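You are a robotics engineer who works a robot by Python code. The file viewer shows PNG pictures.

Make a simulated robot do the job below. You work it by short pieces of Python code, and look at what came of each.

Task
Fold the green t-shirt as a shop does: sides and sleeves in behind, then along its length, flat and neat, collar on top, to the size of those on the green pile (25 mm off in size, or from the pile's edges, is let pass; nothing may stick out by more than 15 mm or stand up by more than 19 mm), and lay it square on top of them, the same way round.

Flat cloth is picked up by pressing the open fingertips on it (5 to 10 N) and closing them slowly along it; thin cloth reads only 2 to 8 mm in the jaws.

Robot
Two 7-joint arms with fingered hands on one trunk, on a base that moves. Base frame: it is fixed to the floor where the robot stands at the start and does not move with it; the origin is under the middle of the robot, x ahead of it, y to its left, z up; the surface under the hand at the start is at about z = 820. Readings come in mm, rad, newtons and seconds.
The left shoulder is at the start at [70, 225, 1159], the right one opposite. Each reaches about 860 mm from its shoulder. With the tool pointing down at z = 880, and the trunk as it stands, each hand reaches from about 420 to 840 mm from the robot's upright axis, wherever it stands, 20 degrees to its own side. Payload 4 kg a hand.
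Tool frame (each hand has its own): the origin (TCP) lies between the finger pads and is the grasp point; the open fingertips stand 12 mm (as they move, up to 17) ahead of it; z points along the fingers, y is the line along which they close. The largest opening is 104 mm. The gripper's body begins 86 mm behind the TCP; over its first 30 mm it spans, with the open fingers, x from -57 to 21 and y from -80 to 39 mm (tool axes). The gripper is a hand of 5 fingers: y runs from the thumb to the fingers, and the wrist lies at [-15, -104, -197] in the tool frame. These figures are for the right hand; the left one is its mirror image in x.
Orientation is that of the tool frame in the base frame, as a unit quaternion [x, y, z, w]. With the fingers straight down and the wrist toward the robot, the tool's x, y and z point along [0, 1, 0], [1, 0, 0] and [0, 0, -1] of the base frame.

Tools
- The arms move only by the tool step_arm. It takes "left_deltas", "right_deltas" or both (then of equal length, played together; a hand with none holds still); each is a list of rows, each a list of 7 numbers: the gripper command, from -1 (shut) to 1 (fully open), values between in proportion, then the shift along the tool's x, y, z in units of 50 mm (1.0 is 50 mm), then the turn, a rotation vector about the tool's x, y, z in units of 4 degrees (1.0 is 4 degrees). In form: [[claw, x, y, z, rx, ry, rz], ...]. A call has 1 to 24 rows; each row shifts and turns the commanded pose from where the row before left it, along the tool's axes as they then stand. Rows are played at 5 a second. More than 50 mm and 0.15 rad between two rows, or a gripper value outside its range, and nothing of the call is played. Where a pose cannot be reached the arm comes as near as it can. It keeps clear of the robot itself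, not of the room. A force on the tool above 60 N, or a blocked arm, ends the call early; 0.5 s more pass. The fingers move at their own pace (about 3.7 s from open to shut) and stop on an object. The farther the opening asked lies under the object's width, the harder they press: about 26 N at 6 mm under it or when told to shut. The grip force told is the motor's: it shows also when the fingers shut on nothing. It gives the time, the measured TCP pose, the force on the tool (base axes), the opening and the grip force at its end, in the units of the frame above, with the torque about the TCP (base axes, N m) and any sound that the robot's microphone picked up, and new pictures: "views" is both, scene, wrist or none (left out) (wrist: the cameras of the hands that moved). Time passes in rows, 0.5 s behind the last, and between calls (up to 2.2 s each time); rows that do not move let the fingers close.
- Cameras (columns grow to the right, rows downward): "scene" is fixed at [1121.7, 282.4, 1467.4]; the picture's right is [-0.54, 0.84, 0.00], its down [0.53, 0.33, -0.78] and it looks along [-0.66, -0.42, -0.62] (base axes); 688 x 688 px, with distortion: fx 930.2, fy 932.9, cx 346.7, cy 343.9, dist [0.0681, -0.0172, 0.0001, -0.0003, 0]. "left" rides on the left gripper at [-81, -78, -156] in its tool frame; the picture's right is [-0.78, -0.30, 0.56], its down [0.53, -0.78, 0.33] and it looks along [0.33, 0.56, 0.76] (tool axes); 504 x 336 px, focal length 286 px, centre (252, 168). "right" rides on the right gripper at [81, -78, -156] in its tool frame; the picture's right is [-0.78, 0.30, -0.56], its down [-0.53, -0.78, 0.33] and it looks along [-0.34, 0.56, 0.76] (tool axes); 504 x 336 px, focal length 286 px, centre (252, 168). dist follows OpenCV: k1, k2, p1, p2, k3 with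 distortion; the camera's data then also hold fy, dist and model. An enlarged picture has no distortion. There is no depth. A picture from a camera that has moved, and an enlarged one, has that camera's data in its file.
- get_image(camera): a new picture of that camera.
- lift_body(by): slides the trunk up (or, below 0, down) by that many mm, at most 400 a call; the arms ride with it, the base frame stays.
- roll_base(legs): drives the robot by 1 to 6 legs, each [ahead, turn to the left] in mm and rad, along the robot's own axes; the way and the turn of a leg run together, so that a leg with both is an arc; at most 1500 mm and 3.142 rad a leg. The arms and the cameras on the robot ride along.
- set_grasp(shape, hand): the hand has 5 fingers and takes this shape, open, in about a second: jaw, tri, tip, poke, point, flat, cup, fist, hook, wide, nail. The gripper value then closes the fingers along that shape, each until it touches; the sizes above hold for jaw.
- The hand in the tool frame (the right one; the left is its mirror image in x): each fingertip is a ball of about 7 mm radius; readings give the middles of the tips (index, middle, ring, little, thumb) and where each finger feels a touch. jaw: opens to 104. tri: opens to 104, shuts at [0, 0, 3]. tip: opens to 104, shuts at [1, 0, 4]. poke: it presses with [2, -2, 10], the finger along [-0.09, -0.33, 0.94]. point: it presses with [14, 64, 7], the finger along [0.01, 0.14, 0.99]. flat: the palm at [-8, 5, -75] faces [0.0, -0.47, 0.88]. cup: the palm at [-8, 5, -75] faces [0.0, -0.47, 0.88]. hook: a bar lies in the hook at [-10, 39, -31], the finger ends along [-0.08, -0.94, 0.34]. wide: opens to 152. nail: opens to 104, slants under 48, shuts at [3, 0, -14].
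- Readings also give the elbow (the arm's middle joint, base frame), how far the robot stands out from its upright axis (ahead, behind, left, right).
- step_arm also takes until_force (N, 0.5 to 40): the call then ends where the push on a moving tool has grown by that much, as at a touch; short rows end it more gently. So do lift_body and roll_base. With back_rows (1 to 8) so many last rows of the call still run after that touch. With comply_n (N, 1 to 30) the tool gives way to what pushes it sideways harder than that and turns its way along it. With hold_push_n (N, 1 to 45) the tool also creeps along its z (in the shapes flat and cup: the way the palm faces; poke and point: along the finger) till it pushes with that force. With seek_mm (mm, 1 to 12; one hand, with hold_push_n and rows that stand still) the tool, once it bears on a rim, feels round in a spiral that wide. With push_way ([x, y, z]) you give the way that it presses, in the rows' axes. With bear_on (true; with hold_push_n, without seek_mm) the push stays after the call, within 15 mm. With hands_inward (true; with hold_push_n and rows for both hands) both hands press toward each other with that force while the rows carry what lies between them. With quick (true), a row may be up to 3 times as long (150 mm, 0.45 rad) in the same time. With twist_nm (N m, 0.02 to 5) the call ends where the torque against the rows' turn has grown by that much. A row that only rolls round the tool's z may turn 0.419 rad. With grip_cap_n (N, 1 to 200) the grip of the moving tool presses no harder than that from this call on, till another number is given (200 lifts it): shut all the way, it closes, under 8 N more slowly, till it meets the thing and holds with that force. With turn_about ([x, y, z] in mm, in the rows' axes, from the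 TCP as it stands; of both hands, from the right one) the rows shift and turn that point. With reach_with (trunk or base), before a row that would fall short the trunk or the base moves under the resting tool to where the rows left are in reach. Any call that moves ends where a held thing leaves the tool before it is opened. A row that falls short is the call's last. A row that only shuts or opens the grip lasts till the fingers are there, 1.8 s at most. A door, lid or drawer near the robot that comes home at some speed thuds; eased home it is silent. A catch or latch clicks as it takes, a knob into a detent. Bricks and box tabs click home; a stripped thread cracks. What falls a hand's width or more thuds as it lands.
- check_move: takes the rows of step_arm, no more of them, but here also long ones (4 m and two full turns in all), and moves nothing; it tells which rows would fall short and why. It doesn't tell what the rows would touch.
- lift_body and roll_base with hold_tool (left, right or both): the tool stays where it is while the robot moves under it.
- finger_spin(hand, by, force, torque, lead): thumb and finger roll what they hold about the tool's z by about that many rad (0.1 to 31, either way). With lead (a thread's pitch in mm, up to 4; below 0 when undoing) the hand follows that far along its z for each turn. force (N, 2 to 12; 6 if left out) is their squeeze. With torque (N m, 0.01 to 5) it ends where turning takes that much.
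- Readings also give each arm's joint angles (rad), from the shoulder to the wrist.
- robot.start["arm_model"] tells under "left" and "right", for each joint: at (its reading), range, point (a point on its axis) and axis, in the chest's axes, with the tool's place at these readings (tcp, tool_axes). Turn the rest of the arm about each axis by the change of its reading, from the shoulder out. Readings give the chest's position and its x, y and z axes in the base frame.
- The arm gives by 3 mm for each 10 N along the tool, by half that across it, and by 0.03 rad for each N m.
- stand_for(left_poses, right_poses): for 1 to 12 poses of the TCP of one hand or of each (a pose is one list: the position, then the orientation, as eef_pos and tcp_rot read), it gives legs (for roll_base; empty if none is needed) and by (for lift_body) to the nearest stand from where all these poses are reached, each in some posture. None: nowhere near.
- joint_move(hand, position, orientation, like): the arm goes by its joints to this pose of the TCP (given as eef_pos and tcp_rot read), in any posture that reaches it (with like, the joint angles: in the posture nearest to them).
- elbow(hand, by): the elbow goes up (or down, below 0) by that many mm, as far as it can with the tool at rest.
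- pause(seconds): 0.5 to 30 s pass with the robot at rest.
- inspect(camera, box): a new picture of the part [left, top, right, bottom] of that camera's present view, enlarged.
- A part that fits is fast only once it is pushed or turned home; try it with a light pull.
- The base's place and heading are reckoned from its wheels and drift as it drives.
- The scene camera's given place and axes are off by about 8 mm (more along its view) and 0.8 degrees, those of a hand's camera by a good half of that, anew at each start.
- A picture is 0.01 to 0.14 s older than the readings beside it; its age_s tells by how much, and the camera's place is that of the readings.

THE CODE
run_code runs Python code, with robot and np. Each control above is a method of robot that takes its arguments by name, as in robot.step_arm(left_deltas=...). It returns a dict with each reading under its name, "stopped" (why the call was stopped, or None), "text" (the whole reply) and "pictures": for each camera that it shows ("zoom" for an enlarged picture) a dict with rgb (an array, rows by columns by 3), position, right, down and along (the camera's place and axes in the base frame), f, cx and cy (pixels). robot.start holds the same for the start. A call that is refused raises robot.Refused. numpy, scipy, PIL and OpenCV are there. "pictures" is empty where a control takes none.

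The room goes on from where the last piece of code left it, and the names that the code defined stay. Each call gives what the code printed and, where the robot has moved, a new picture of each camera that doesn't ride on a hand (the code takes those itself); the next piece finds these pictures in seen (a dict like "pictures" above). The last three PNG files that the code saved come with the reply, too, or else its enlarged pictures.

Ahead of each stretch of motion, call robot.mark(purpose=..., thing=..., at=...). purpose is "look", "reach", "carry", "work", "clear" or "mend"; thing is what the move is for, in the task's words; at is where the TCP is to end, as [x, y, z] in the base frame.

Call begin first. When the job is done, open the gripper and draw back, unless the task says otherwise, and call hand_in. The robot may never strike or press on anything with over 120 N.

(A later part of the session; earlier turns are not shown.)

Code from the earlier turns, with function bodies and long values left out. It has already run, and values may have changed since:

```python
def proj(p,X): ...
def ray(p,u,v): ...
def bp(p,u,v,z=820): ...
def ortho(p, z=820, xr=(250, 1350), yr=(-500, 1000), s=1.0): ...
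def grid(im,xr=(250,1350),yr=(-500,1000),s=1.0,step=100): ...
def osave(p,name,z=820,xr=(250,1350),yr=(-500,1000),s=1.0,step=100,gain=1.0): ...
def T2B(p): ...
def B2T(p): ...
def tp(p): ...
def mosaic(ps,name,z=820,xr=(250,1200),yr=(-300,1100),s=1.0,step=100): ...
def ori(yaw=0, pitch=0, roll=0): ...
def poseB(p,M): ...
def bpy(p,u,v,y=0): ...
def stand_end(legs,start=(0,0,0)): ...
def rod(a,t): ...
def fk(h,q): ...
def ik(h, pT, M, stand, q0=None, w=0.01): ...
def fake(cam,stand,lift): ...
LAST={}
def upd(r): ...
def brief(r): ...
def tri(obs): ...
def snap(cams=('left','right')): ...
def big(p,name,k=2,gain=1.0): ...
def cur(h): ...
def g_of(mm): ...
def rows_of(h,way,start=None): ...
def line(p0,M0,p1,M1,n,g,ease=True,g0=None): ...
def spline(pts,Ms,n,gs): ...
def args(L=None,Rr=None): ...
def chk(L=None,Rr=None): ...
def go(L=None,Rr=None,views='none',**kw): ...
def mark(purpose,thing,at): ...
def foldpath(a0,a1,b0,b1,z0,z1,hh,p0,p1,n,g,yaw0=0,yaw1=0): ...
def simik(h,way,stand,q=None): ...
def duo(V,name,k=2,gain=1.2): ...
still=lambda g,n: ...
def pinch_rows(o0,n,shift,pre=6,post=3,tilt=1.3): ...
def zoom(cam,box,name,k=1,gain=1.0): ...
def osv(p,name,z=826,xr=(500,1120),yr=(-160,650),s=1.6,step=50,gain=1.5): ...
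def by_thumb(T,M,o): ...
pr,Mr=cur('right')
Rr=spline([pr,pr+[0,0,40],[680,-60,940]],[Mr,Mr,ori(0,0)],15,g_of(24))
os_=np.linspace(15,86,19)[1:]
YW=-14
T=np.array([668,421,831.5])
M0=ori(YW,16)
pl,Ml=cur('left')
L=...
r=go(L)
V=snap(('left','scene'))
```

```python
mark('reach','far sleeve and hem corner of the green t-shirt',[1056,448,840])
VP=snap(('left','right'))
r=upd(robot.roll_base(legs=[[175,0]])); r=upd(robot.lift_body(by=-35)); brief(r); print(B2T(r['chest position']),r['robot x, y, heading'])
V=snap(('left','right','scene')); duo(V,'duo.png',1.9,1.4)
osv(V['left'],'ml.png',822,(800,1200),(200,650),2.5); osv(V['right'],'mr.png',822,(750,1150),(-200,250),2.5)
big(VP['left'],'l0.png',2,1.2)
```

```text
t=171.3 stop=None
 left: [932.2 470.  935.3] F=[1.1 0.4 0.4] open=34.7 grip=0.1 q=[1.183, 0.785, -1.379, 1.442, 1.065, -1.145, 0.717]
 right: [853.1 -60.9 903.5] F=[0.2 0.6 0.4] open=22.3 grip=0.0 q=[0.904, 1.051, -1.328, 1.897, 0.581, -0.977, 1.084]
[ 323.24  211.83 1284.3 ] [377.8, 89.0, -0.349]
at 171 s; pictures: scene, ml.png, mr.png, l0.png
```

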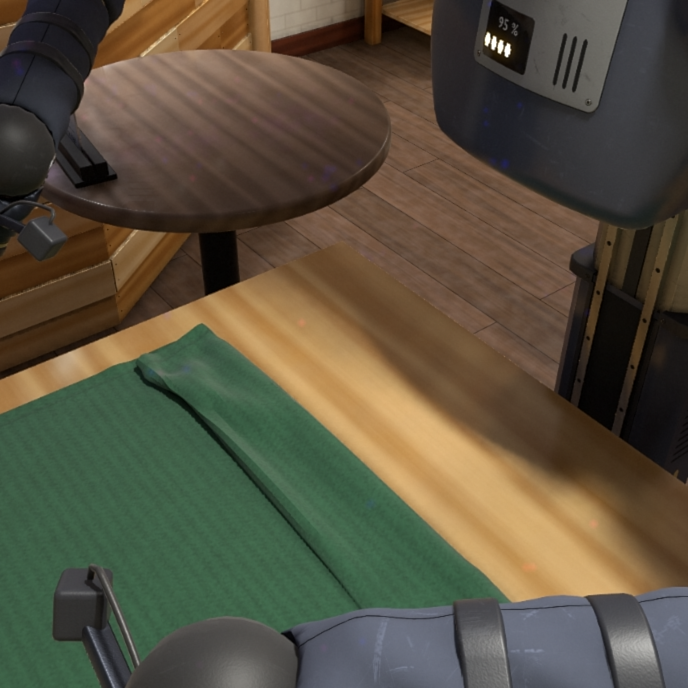

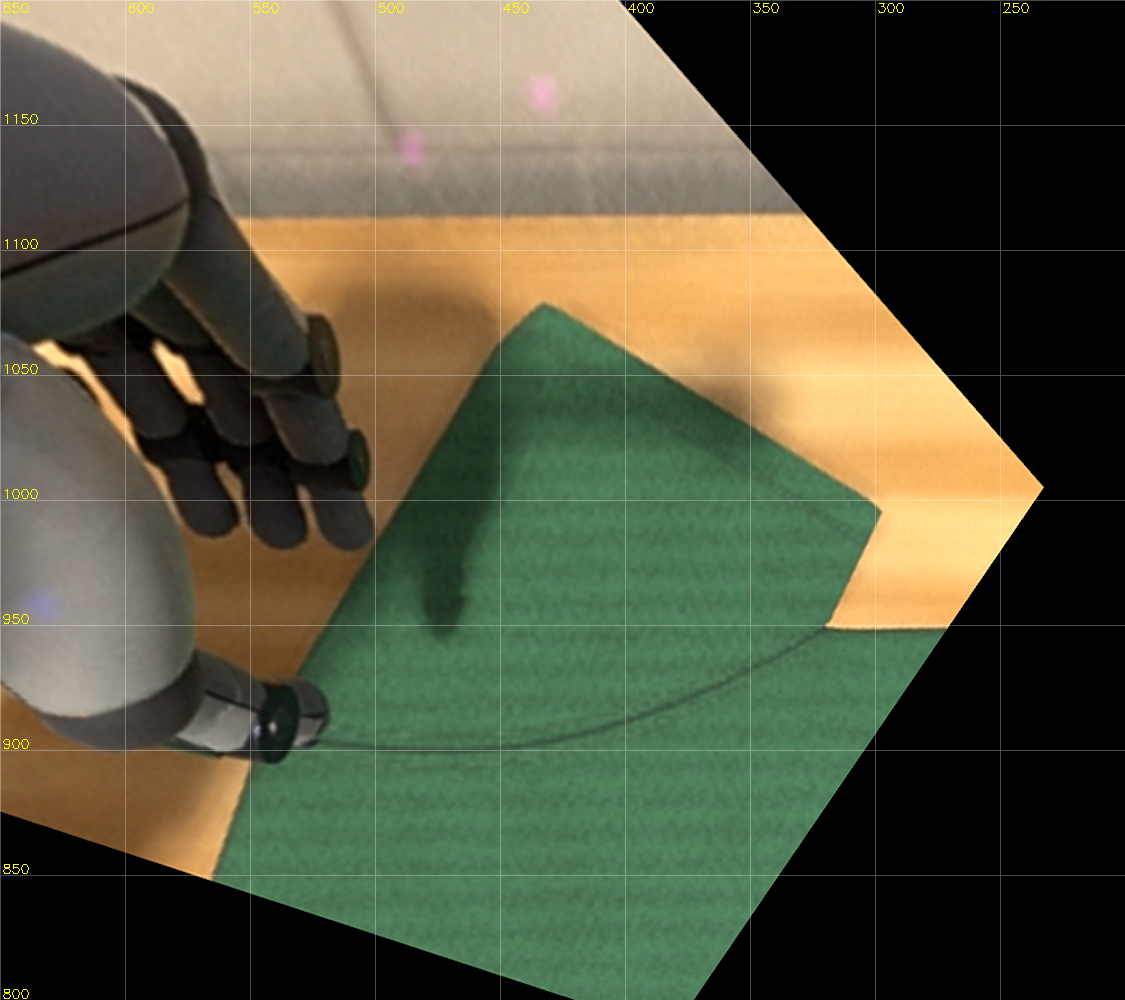

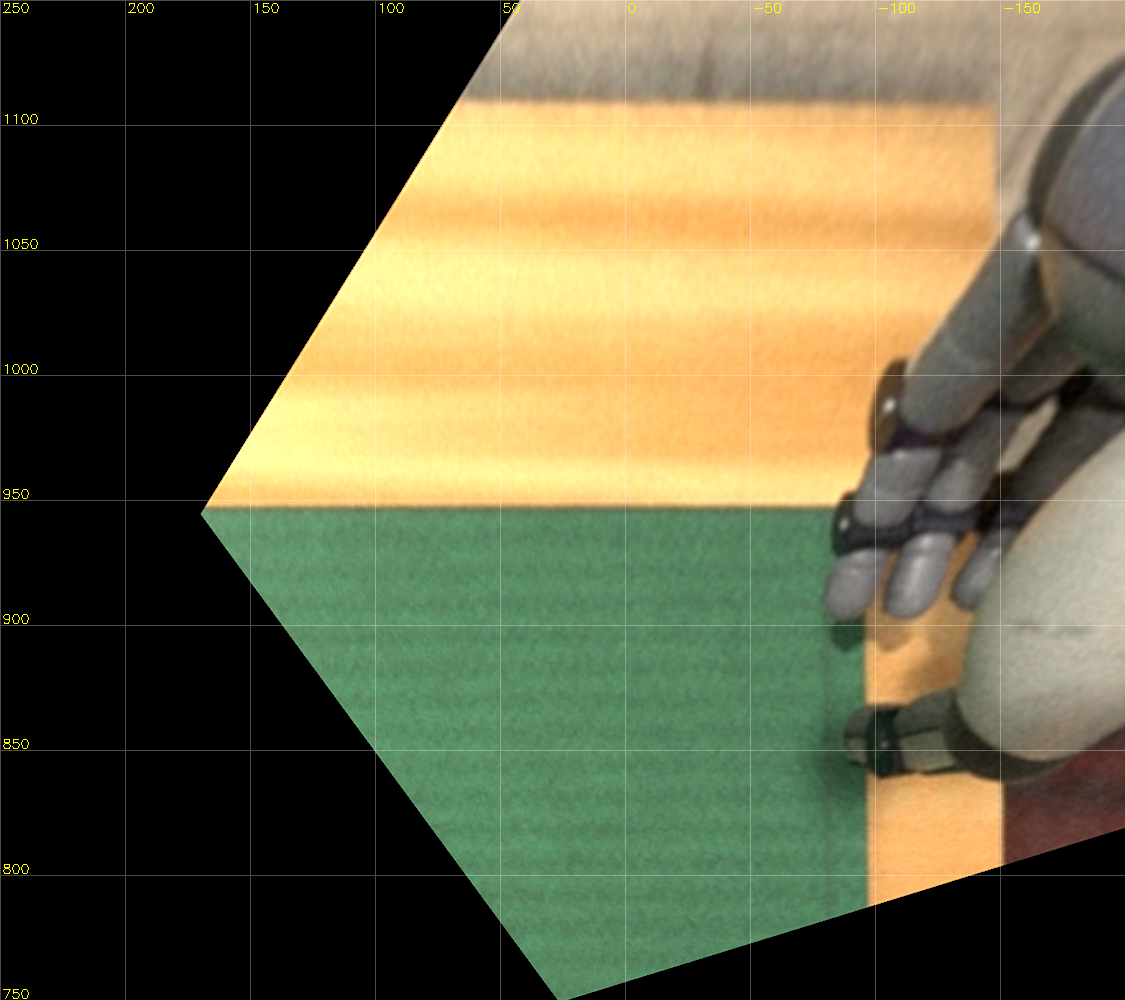

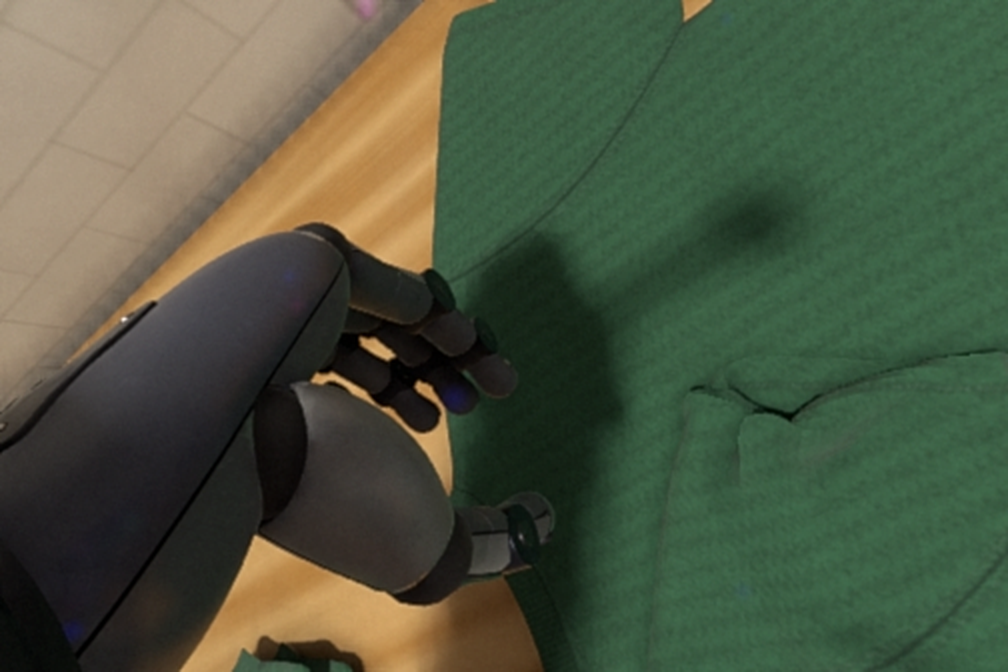

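```python
pr,Mr=cur('right'); pl,Ml=cur('left')
gl,gr=g_of(33),g_of(27); M=ori(0,0.5)
L=spline([pl,[1040,442,885],[1062,437,839]],[Ml,ori(0,-1),M],10,gl)
Rr=spline([pr,[920,-66,875],[937,-68,839]],[Mr,M,M],10,gr)
chk(L,Rr)
r=go(L,Rr)
r=upd(robot.step_arm(left_deltas=still(gl,9),right_deltas=still(gr,9),hold_push_n=6,views='none')); brief(r)
V=snap(); duo(V,'duo0.png',1.9,1.6)
```

```text
every row is in reach
left fingertips at the last pose, as now bent (base frame): [[1168.0, 33.0, 835.0], [1175.0, 49.0, 835.0], [1181.0, 64.0, 838.0], [1188.0, 77.0, 851.0], [1123.0, 56.0, 835.0]]
right fingertips at the last pose, as now bent (base frame): [[877.0, -385.0, 835.0], [872.0, -401.0, 835.0], [866.0, -417.0, 839.0], [862.0, -432.0, 851.0], [839.0, -378.0, 835.0]]
t=173.7 stop=None
 left: [1062.3  436.4  838.1] F=[-0.4 -0.1  1.5] open=32.8 grip=0.1 q=[1.091, 0.36, -1.382, 0.696, 0.916, -0.641, 0.564]
 right: [936.9 -68.6 837.9] F=[ 1.2 -1.7  0.2] open=26.4 grip=0.0 q=[0.899, 0.813, -1.328, 1.433, 0.614, -0.777, 0.92]
t=176.0 stop=None
 left: [1061.2  437.   833. ] F=[-1.3  1.6  5.5] open=33.4 grip=0.0 q=[1.084, 0.344, -1.377, 0.665, 0.925, -0.628, 0.546]
 right: [936.8 -68.3 832.7] F=[-0.2 -1.8  4. ] open=28.9 grip=0.2 q=[0.89, 0.803, -1.328, 1.414, 0.609, -0.766, 0.916]
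at 176 s; pictures: scene, duo0.png
```

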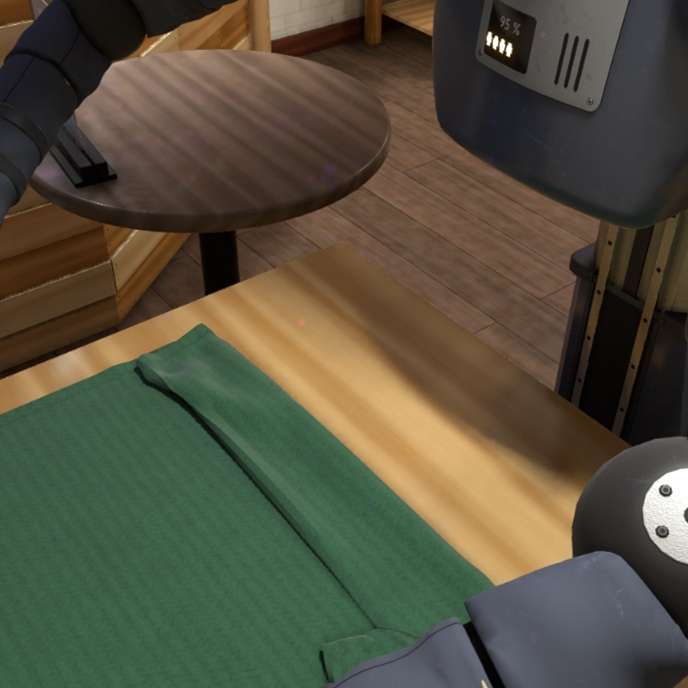

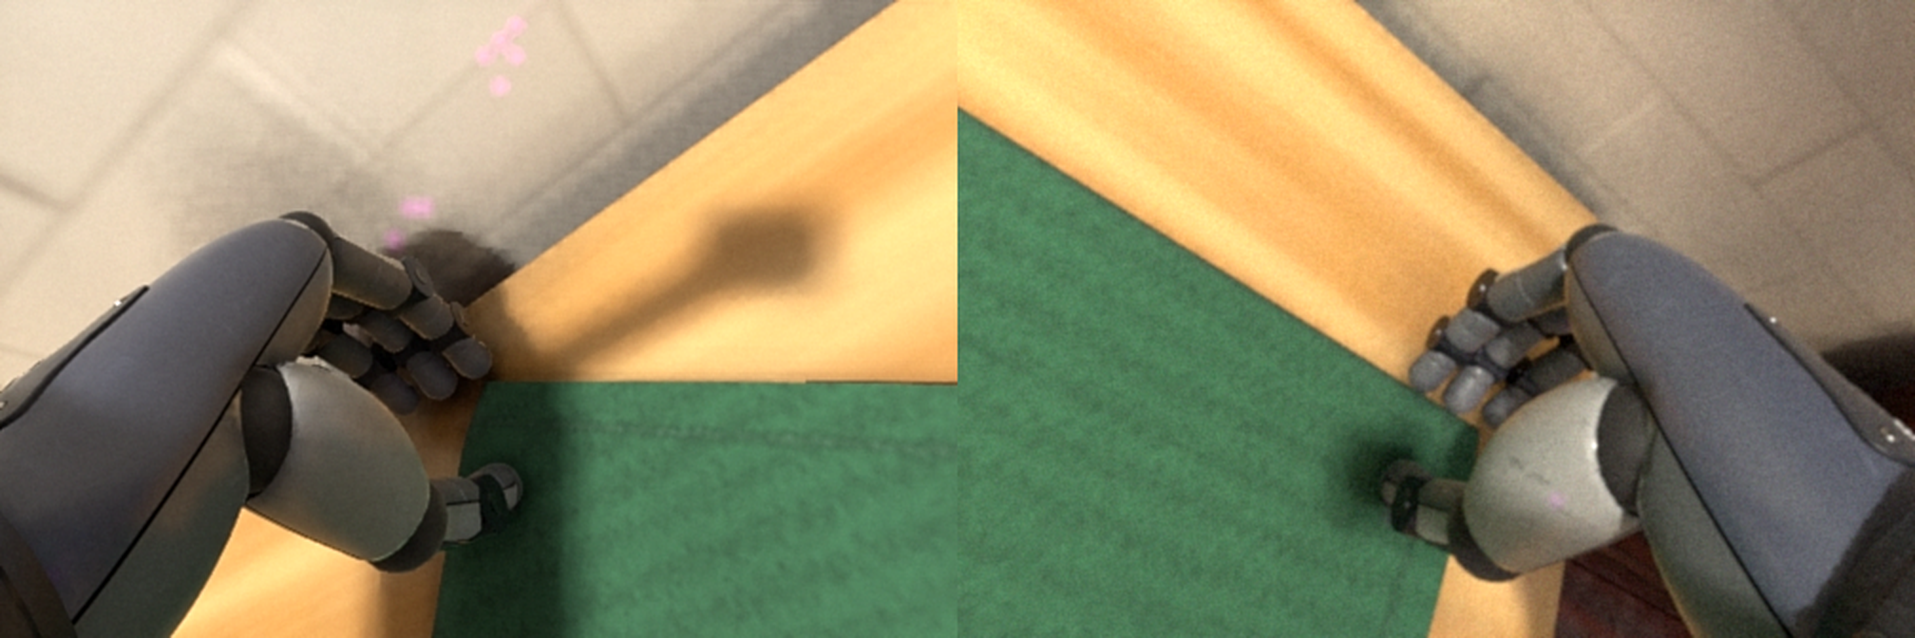

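```python
mark('work','pinch up the far side of the green t-shirt',[1046,437,832])
r=upd(robot.step_arm(left_deltas=pinch_rows(33,10,-15,pre=2,post=3,tilt=0),right_deltas=pinch_rows(27,10,-13,pre=2,post=3,tilt=0),hold_push_n=7,views='none')); brief(r); print(r['left_fingertips'],r['right_fingertips'])
V=snap(); duo(V,'duo0.png',1.9,1.6)
zoom('left',[190,150,370,270],'z1.png',2,1.9);zoom('right',[134,150,314,270],'z2.png',2,1.9);
```

```text
t=179.4 stop=stopped in row 15 (left hand): the held thing left the tool; the commanded pose is now the measured one
 left: [1047.1  436.3  831.8] F=[-1.2 -0.3  6.5] open=0.0 grip=0.0 q=[1.059, 0.412, -1.384, 0.805, 0.841, -0.646, 0.656]
 right: [926.2 -67.1 832.4] F=[ 1.9 -1.3  1.6] open=2.2 grip=25.7 q=[0.86, 0.827, -1.314, 1.466, 0.559, -0.77, 0.96]
[[-7.3, 3.4, 3.8], [11.4, 0.9, 3.0], [27.7, 0.2, 0.5], [43.3, 1.9, -12.4], [0.5, 9.5, -2.8]] [[11.0, 8.7, 3.5], [-12.3, 8.3, 3.8], [-28.0, 3.0, -0.1], [-43.2, 5.0, -12.3], [-0.8, 0.5, -0.9]]
at 183 s; pictures: scene, duo0.png, z1.png, z2.png
```

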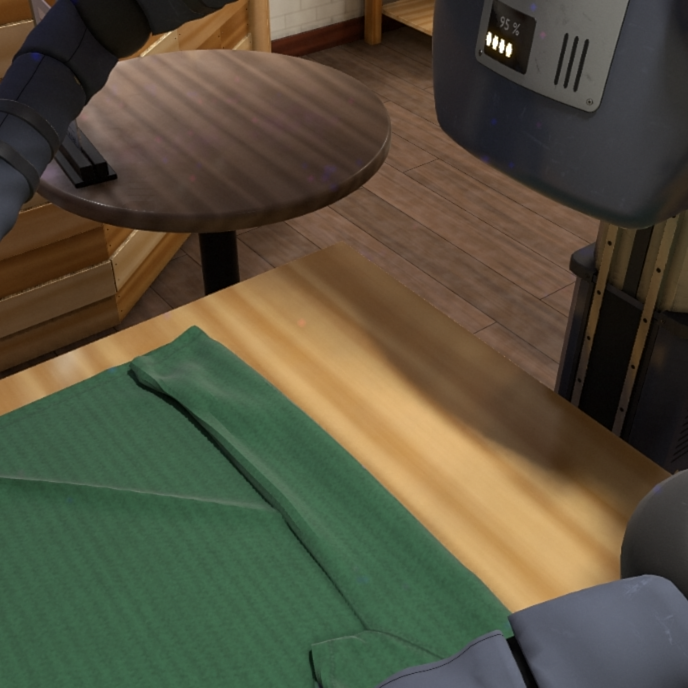

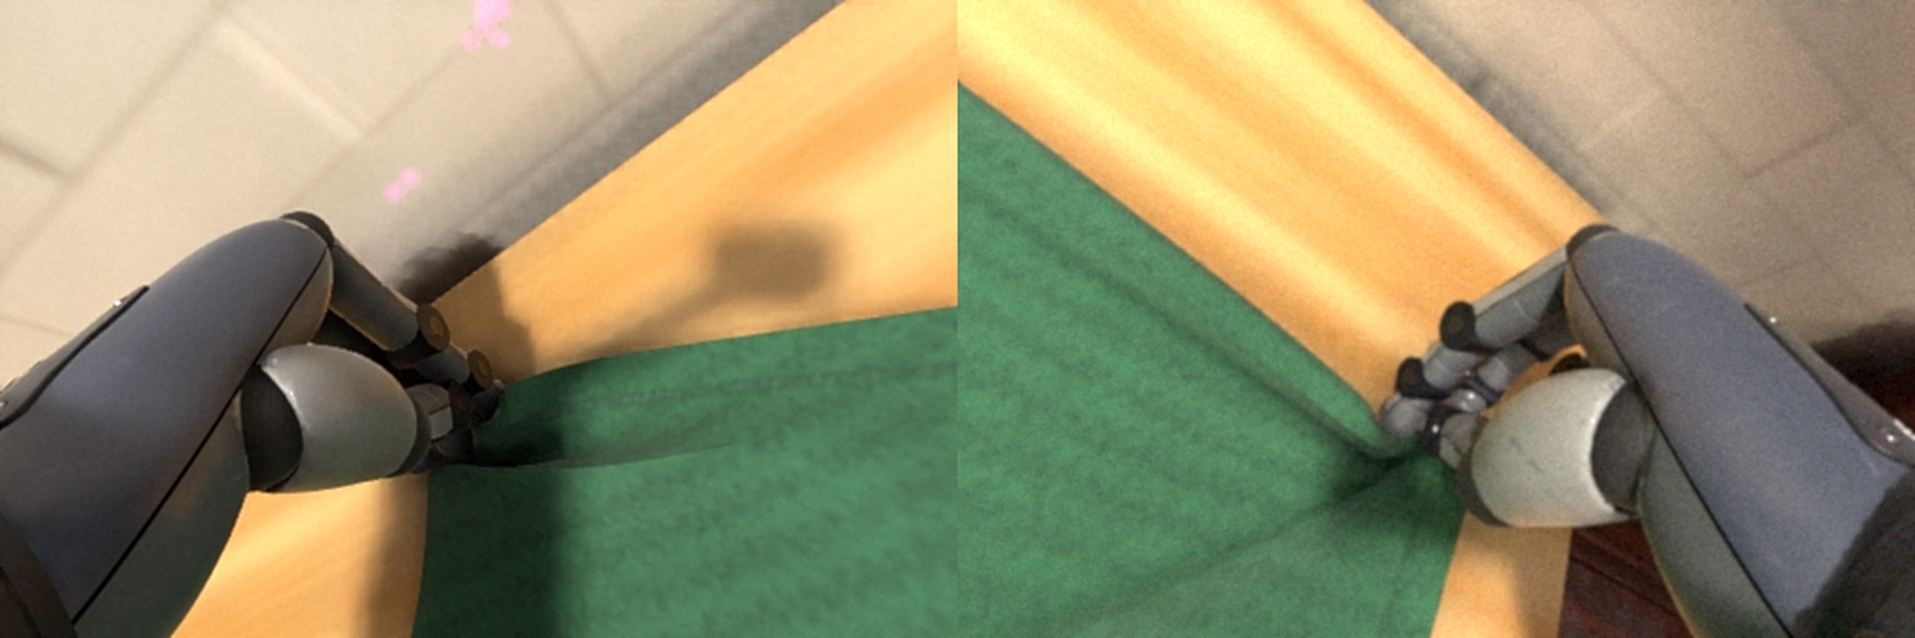

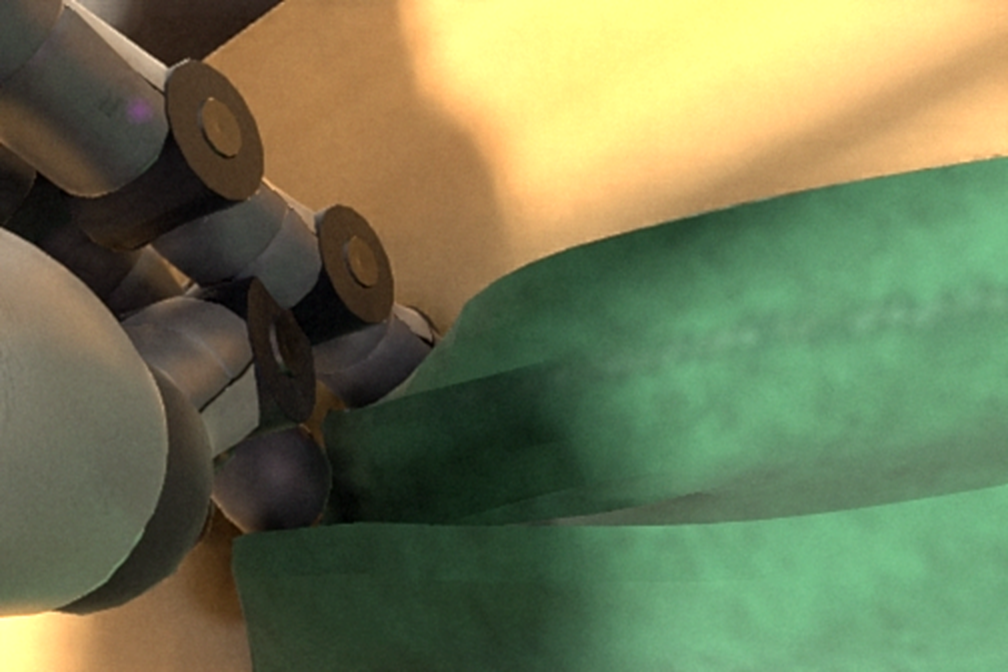

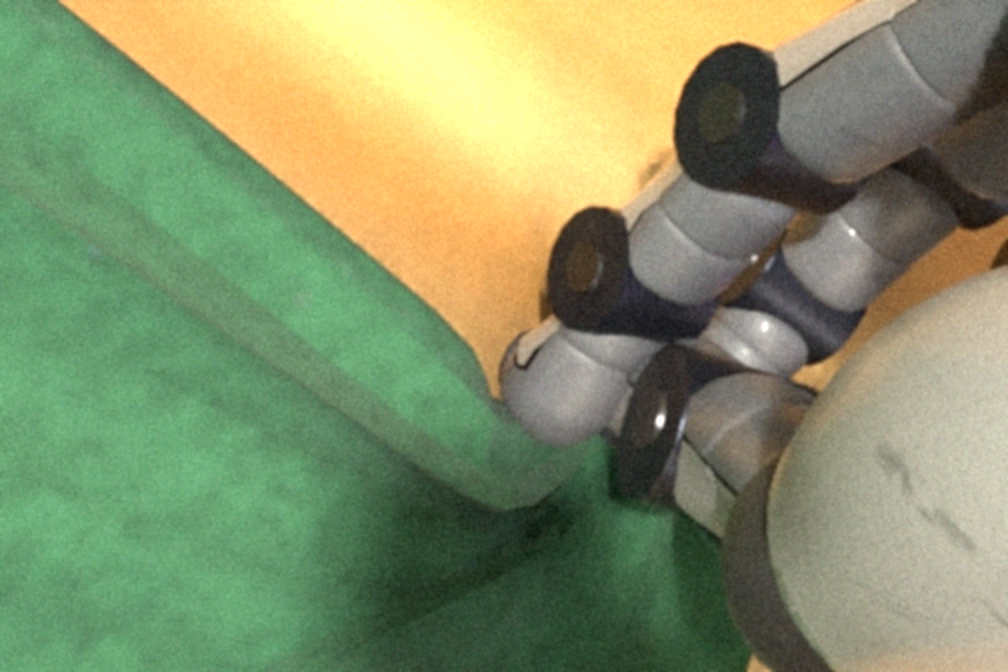

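```python
mark('mend','take the far sleeve tip of the green t-shirt again',[1040,436,840])
pl,Ml=cur('left'); gl=g_of(36)
L=line(pl,Ml,pl+[0,2,14],Ml,2,-1)+line(pl+[0,2,14],Ml,[1050,445,880],ori(0,-4),9,gl,g0=g_of(10))
r=go(L)
V=snap(('left','scene')); big(V['left'],'l.png',2.4,1.6)
ZA=zoom('left',[210,160,420,300],'z0.png',2.4,2.0)
osv(V['left'],'ml.png',826,(940,1120),(300,520),5,20,2.0)
```

```text
t=186.1 stop=None
 left: [1050.9  445.9  876.2] F=[-1.1 -0.6 -2.4] open=28.9 grip=0.0 q=[1.141, 0.424, -1.349, 0.813, 0.965, -0.819, 0.536]
 right: [926.9 -66.9 832.9] F=[ 1.  -0.5  4.2] open=0.0 grip=25.7 q=[0.862, 0.829, -1.314, 1.47, 0.56, -0.773, 0.96]
at 186 s; pictures: scene, l.png, z0.png, ml.png
```

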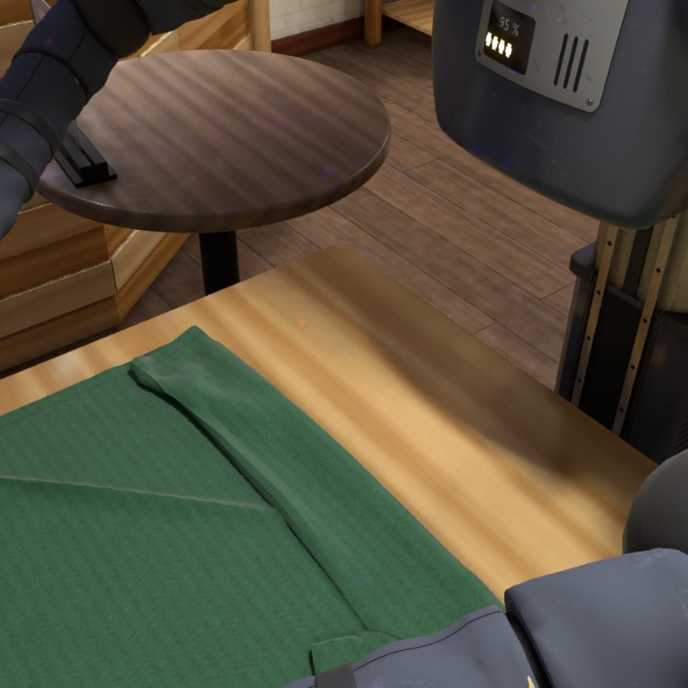

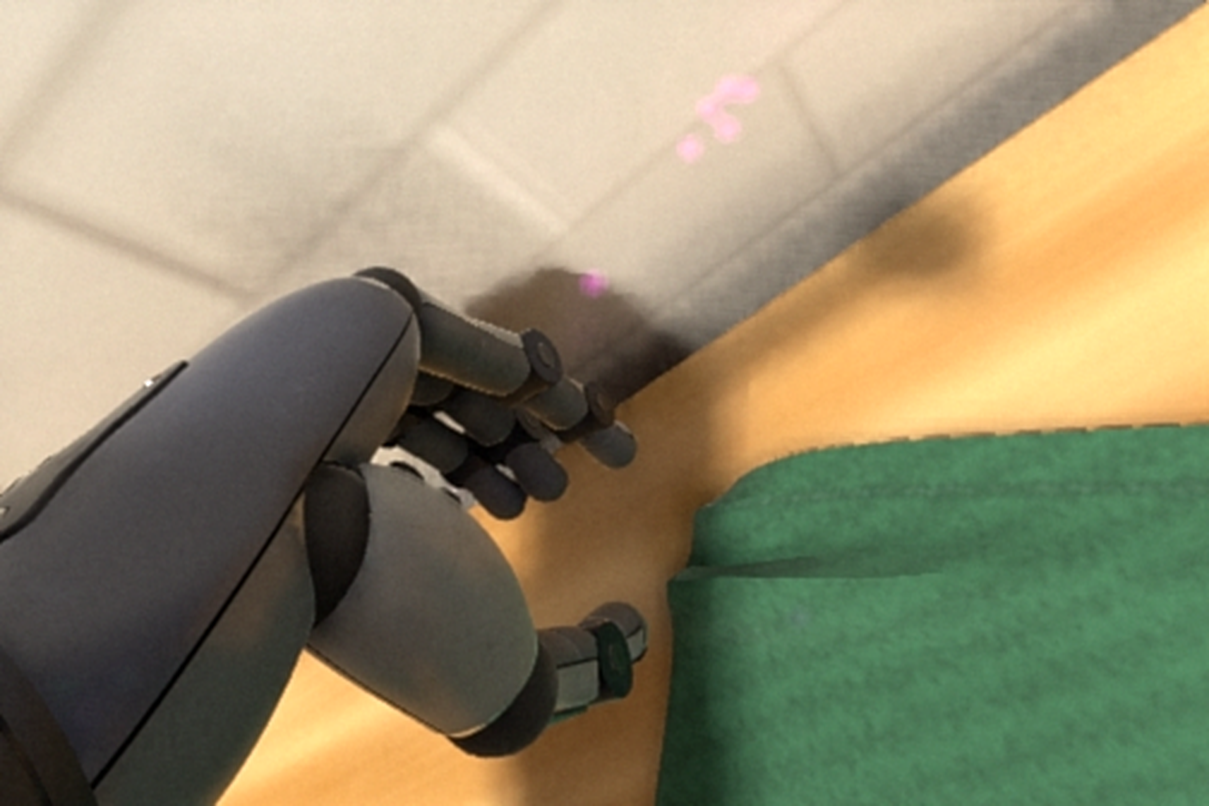

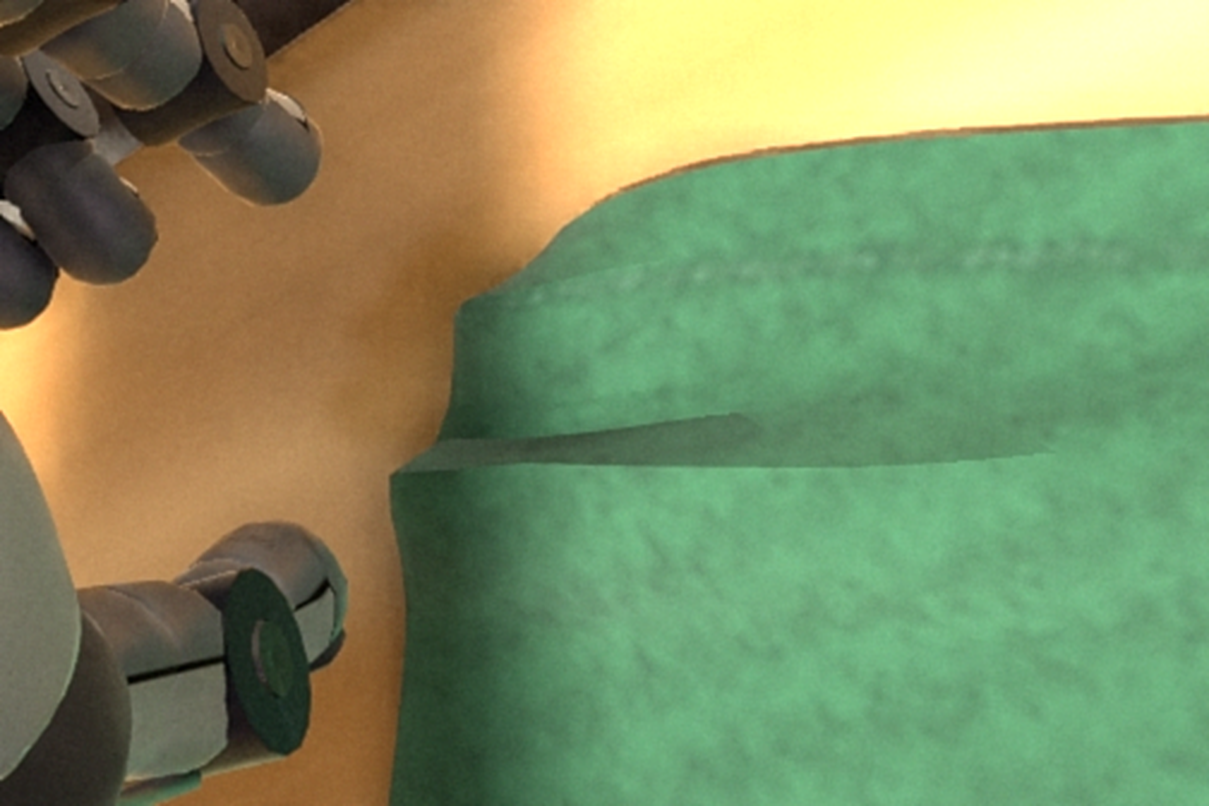

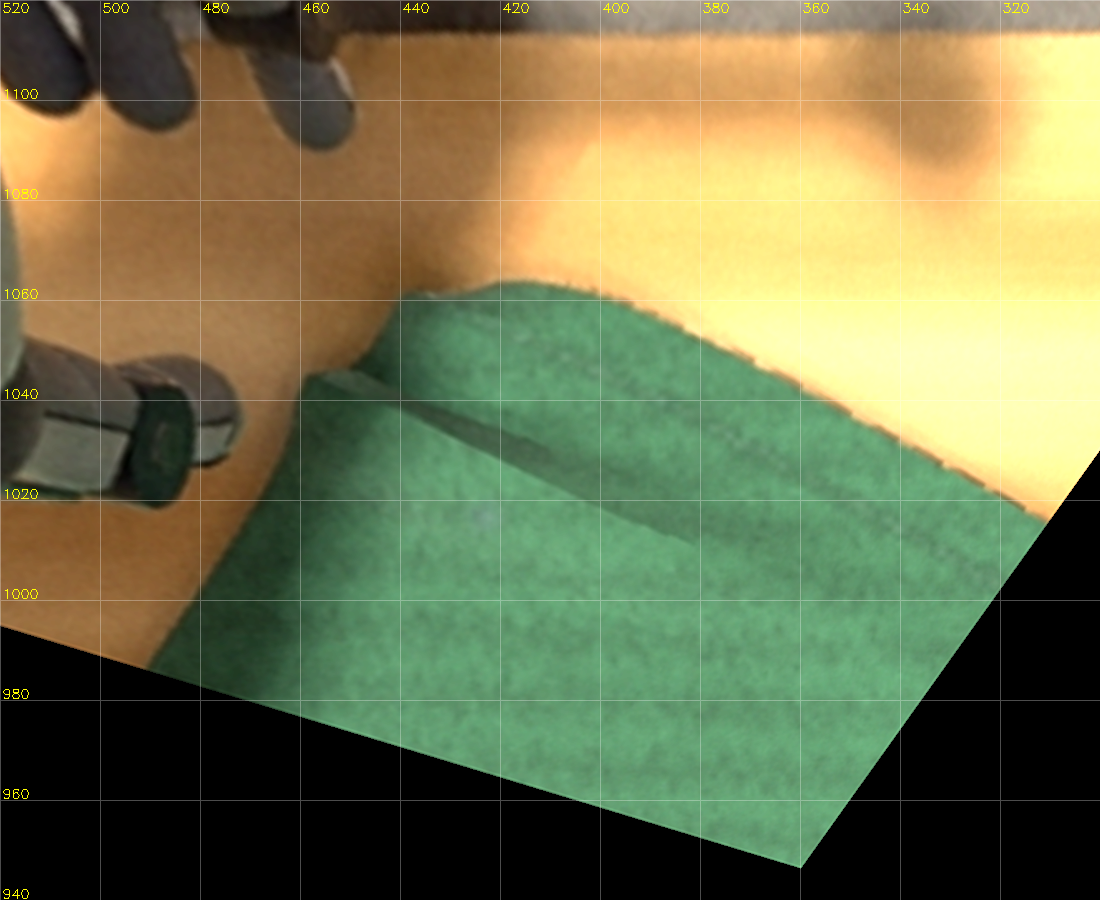

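```python
print(LAST['left_fingertips'],LAST['right_fingertips'])
pl,Ml=cur('left'); M=ori(0,0.8)
r=go(spline([pl,[1052,430,855],[1052,424,839]],[Ml,M,M],6,gl)); print(r['left_fingertips'])
r=upd(robot.step_arm(left_deltas=still(gl,8)+pinch_rows(36,11,-21,pre=2,post=3,tilt=0),hold_push_n=6,grip_cap_n=12,views='none')); brief(r); print(r['left_fingertips'],r['right_fingertips'])
zoom('left',[190,150,370,270],'z1.png',2,1.9);
```

```text
[[-11.4, 22.1, 7.4], [13.9, 25.1, 2.4], [28.1, 25.3, -0.4], [43.5, 27.3, -11.5], [3.8, -25.9, -1.1]] [[9.8, -0.3, 1.2], [-12.3, 10.0, 5.0], [-27.8, 1.9, -0.3], [-43.0, 3.4, -12.5], [-1.0, 6.0, -1.7]]
t=187.8 stop=None
 left: [1051.4  424.1  838.8] F=[-2.1  0.8  1.7] open=37.8 grip=0.0 q=[1.068, 0.384, -1.358, 0.794, 0.833, -0.684, 0.649]
 right: [927.  -66.9 832.9] F=[ 0.8 -0.8  4.6] open=0.0 grip=25.7 q=[0.862, 0.829, -1.314, 1.47, 0.56, -0.773, 0.96]
[[-6.3, 25.6, 4.0], [11.8, 25.2, 4.5], [26.9, 24.2, 0.0], [43.5, 27.3, -11.5], [0.2, -26.1, 3.5]]
t=192.8 stop=None
 left: [1032.   424.3  831.7] F=[3.2 0.4 6.2] open=10.4 grip=11.9 q=[1.028, 0.449, -1.356, 0.925, 0.745, -0.702, 0.752]
 right: [926.8 -67.  833. ] F=[ 1.7 -0.6  3.9] open=0.0 grip=25.8 q=[0.862, 0.829, -1.314, 1.468, 0.56, -0.771, 0.96]
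[[-6.8, 13.8, 3.8], [11.8, 10.3, 1.9], [26.8, 8.3, 0.3], [43.5, 9.3, -12.6], [-0.6, -1.5, 0.7]] [[9.8, -0.3, 1.2], [-11.9, 10.1, 5.1], [-27.8, 1.9, -0.3], [-43.0, 3.4, -12.5], [-1.0, 6.0, -1.7]]
at 193 s; pictures: scene, z1.png
```

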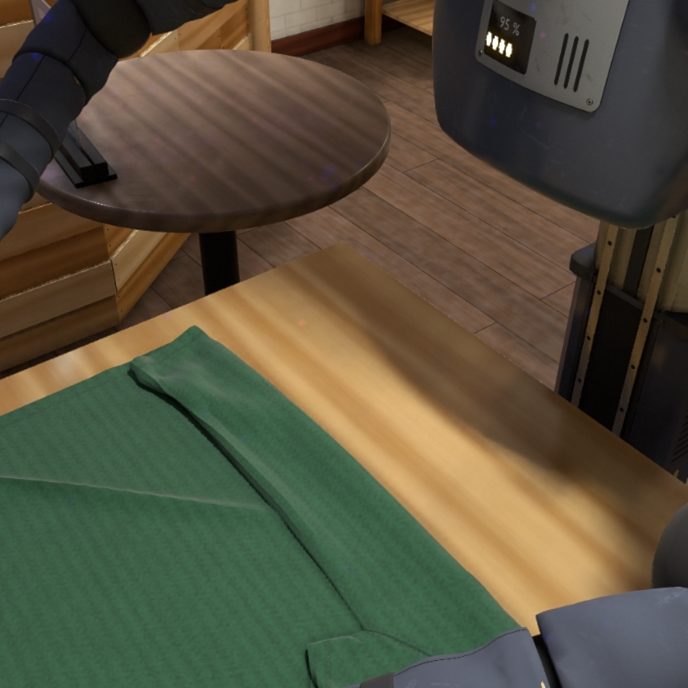

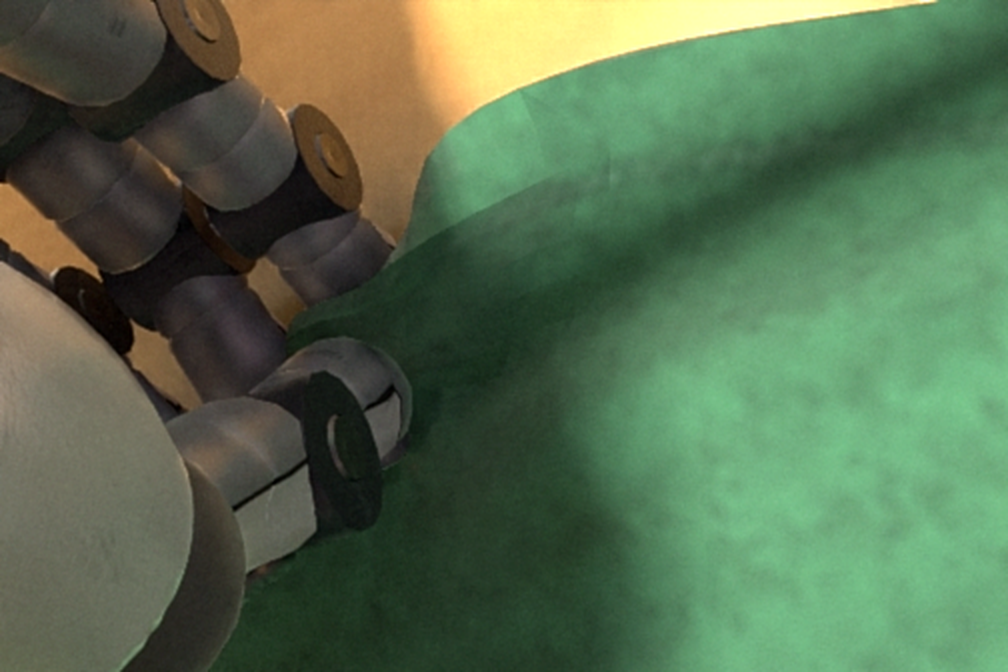

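```python
zoom('right',[134,150,314,270],'z0.png',2,1.9);
mark('work','fold the far side and sleeve of the green t-shirt in',[660,424,855])
pr,Mr=cur('right'); pl,Ml=cur('left')
L=line(pl,Ml,[1014,424,875],ori(0,4),6,-1)
Rr=line(pr,Mr,[918,-67,862],ori(0,4),6,-1)
r=go(L,Rr,grip_cap_n=12); print(r['left_fingertips'],r['right_fingertips'])
V=snap(); duo(V,'duo0.png',1.9,1.6)
zoom('right',[134,150,314,270],'z2.png',2,1.9);
```

```text
t=194.5 stop=None
 left: [1012.5  423.4  870.4] F=[-0.2  0.  -2.6] open=8.1 grip=12.2 q=[1.023, 0.576, -1.333, 1.208, 0.618, -0.819, 0.895]
 right: [918.9 -67.5 859.7] F=[ 1.2 -1.7 -1.9] open=0.0 grip=12.4 q=[0.848, 0.894, -1.281, 1.595, 0.501, -0.812, 1.018]
[[-5.7, 13.3, 3.6], [10.5, 9.1, 3.2], [27.1, 7.1, 0.4], [41.4, 9.6, -11.4], [-0.6, -1.5, 0.7]] [[5.6, 1.5, 2.4], [-12.5, 12.3, 6.1], [-28.0, 1.6, 1.9], [-43.0, 3.4, -12.5], [-1.8, 5.7, -1.3]]
at 195 s; pictures: scene, z0.png, duo0.png, z2.png
```

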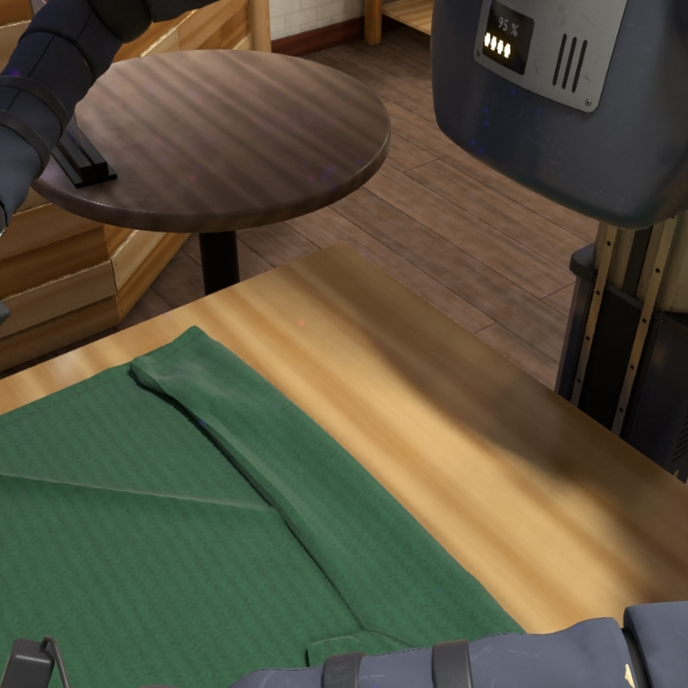

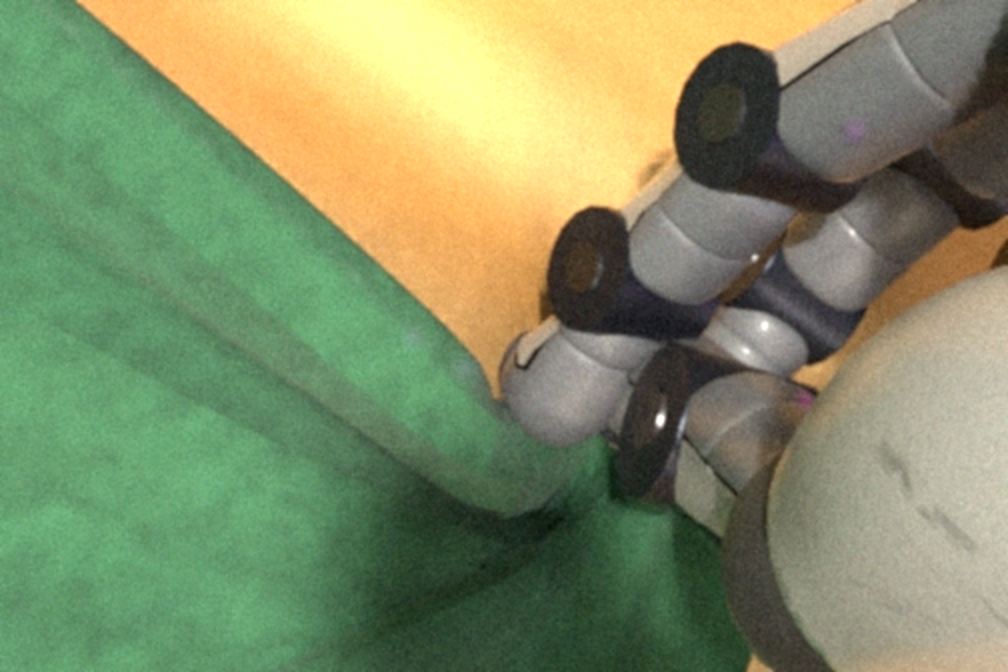

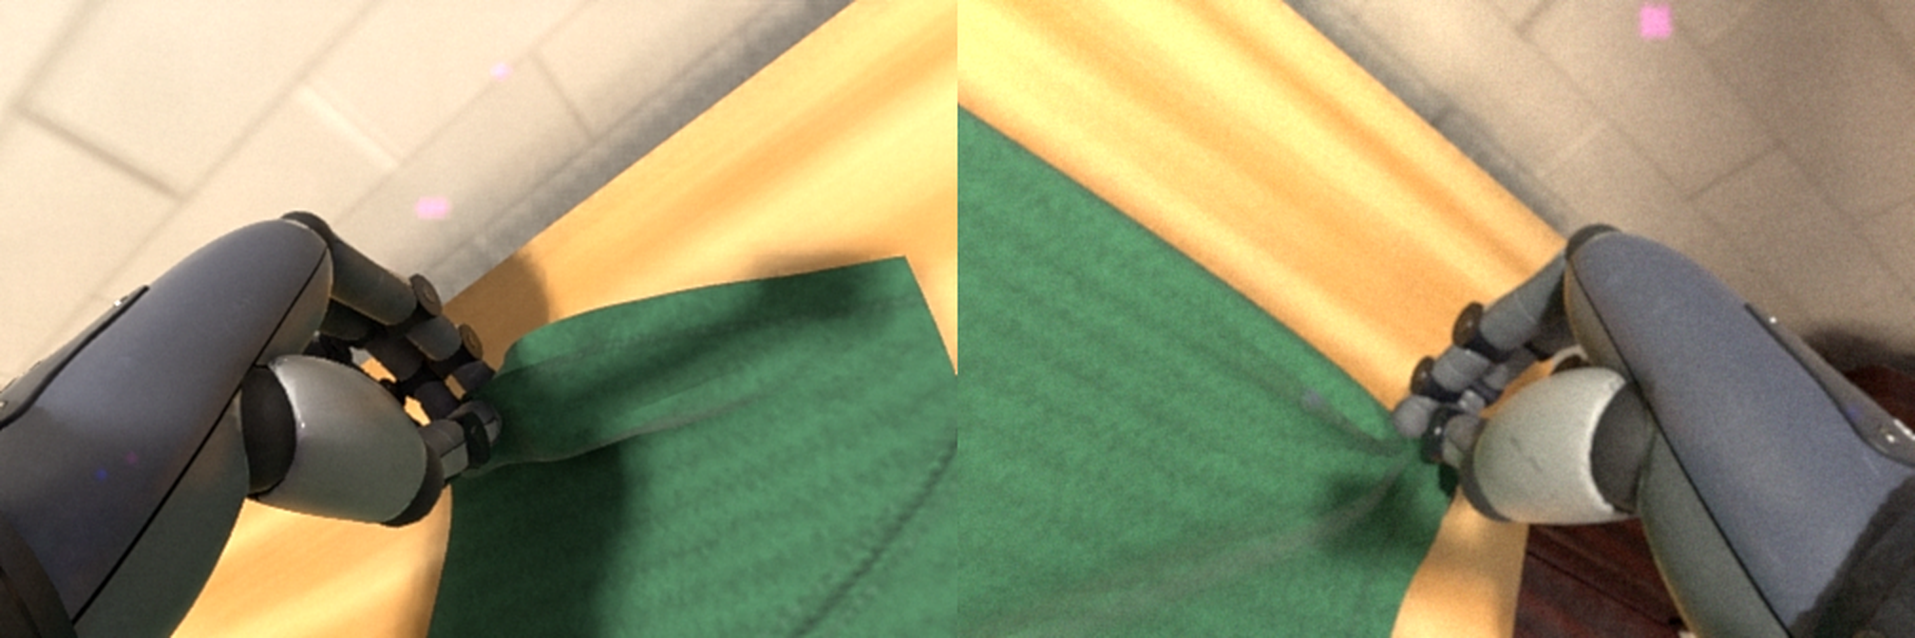

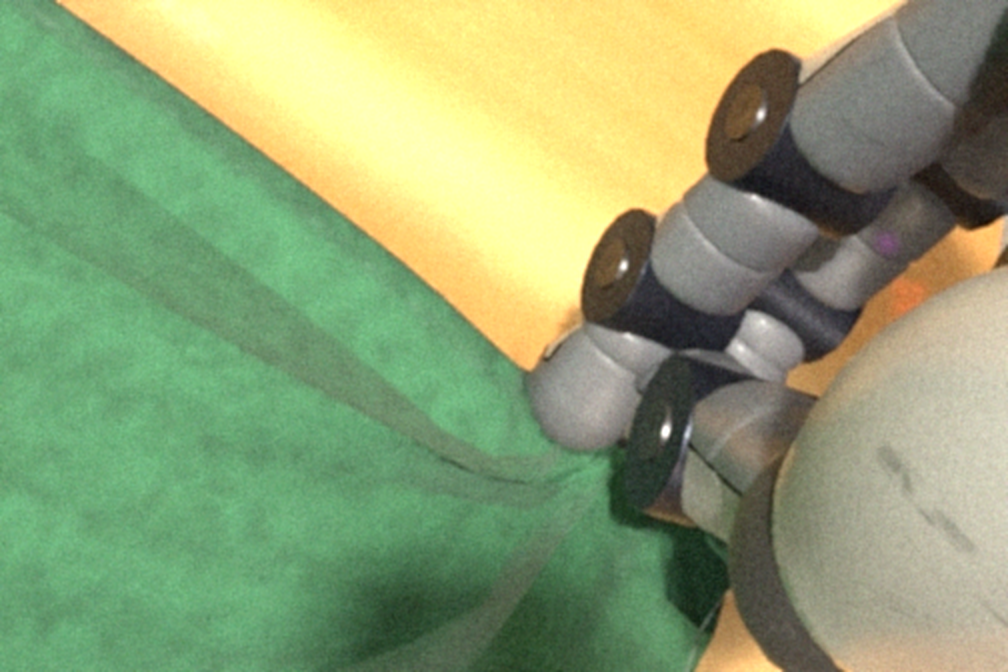

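```python
pr,Mr=cur('right'); pl,Ml=cur('left')
L=spline([pl,[945,424,948],[848,424,985],[760,424,955],[695,424,900],[668,424,864]],[Ml,ori(0,10),ori(0,20),ori(0,30),ori(0,38),ori(0,42)],24,-1)
Rr=spline([pr,[890,-67,888],[850,-67,900],[812,-67,890],[784,-67,872],[771,-67,856]],[Mr,ori(0,10),ori(0,20),ori(0,30),ori(0,38),ori(0,42)],24,-1)
chk(L,Rr)
r=go(L[:12],Rr[:12])
V=snap(); duo(V,'duo0.png',1.9,1.6)
```

```text
every row is in reach
left fingertips at the last pose, as now bent (base frame): [[783.0, 161.0, 868.0], [785.0, 178.0, 866.0], [788.0, 194.0, 867.0], [786.0, 210.0, 878.0], [772.0, 170.0, 861.0]]
right fingertips at the last pose, as now bent (base frame): [[705.0, -322.0, 856.0], [709.0, -342.0, 860.0], [693.0, -353.0, 857.0], [681.0, -365.0, 868.0], [703.0, -329.0, 861.0]]
t=197.6 stop=None
 left: [839.6 424.  984.6] F=[ 0.7  0.4 -0.5] open=4.9 grip=12.0 q=[0.812, 1.051, -1.279, 2.236, 0.052, -1.176, 1.408]
 right: [839.8 -66.8 900.1] F=[ 2.1 -1.3 -0.9] open=0.0 grip=11.7 q=[0.534, 1.124, -1.185, 2.03, -0.194, -0.86, 1.531]
at 198 s; pictures: scene, duo0.png
```

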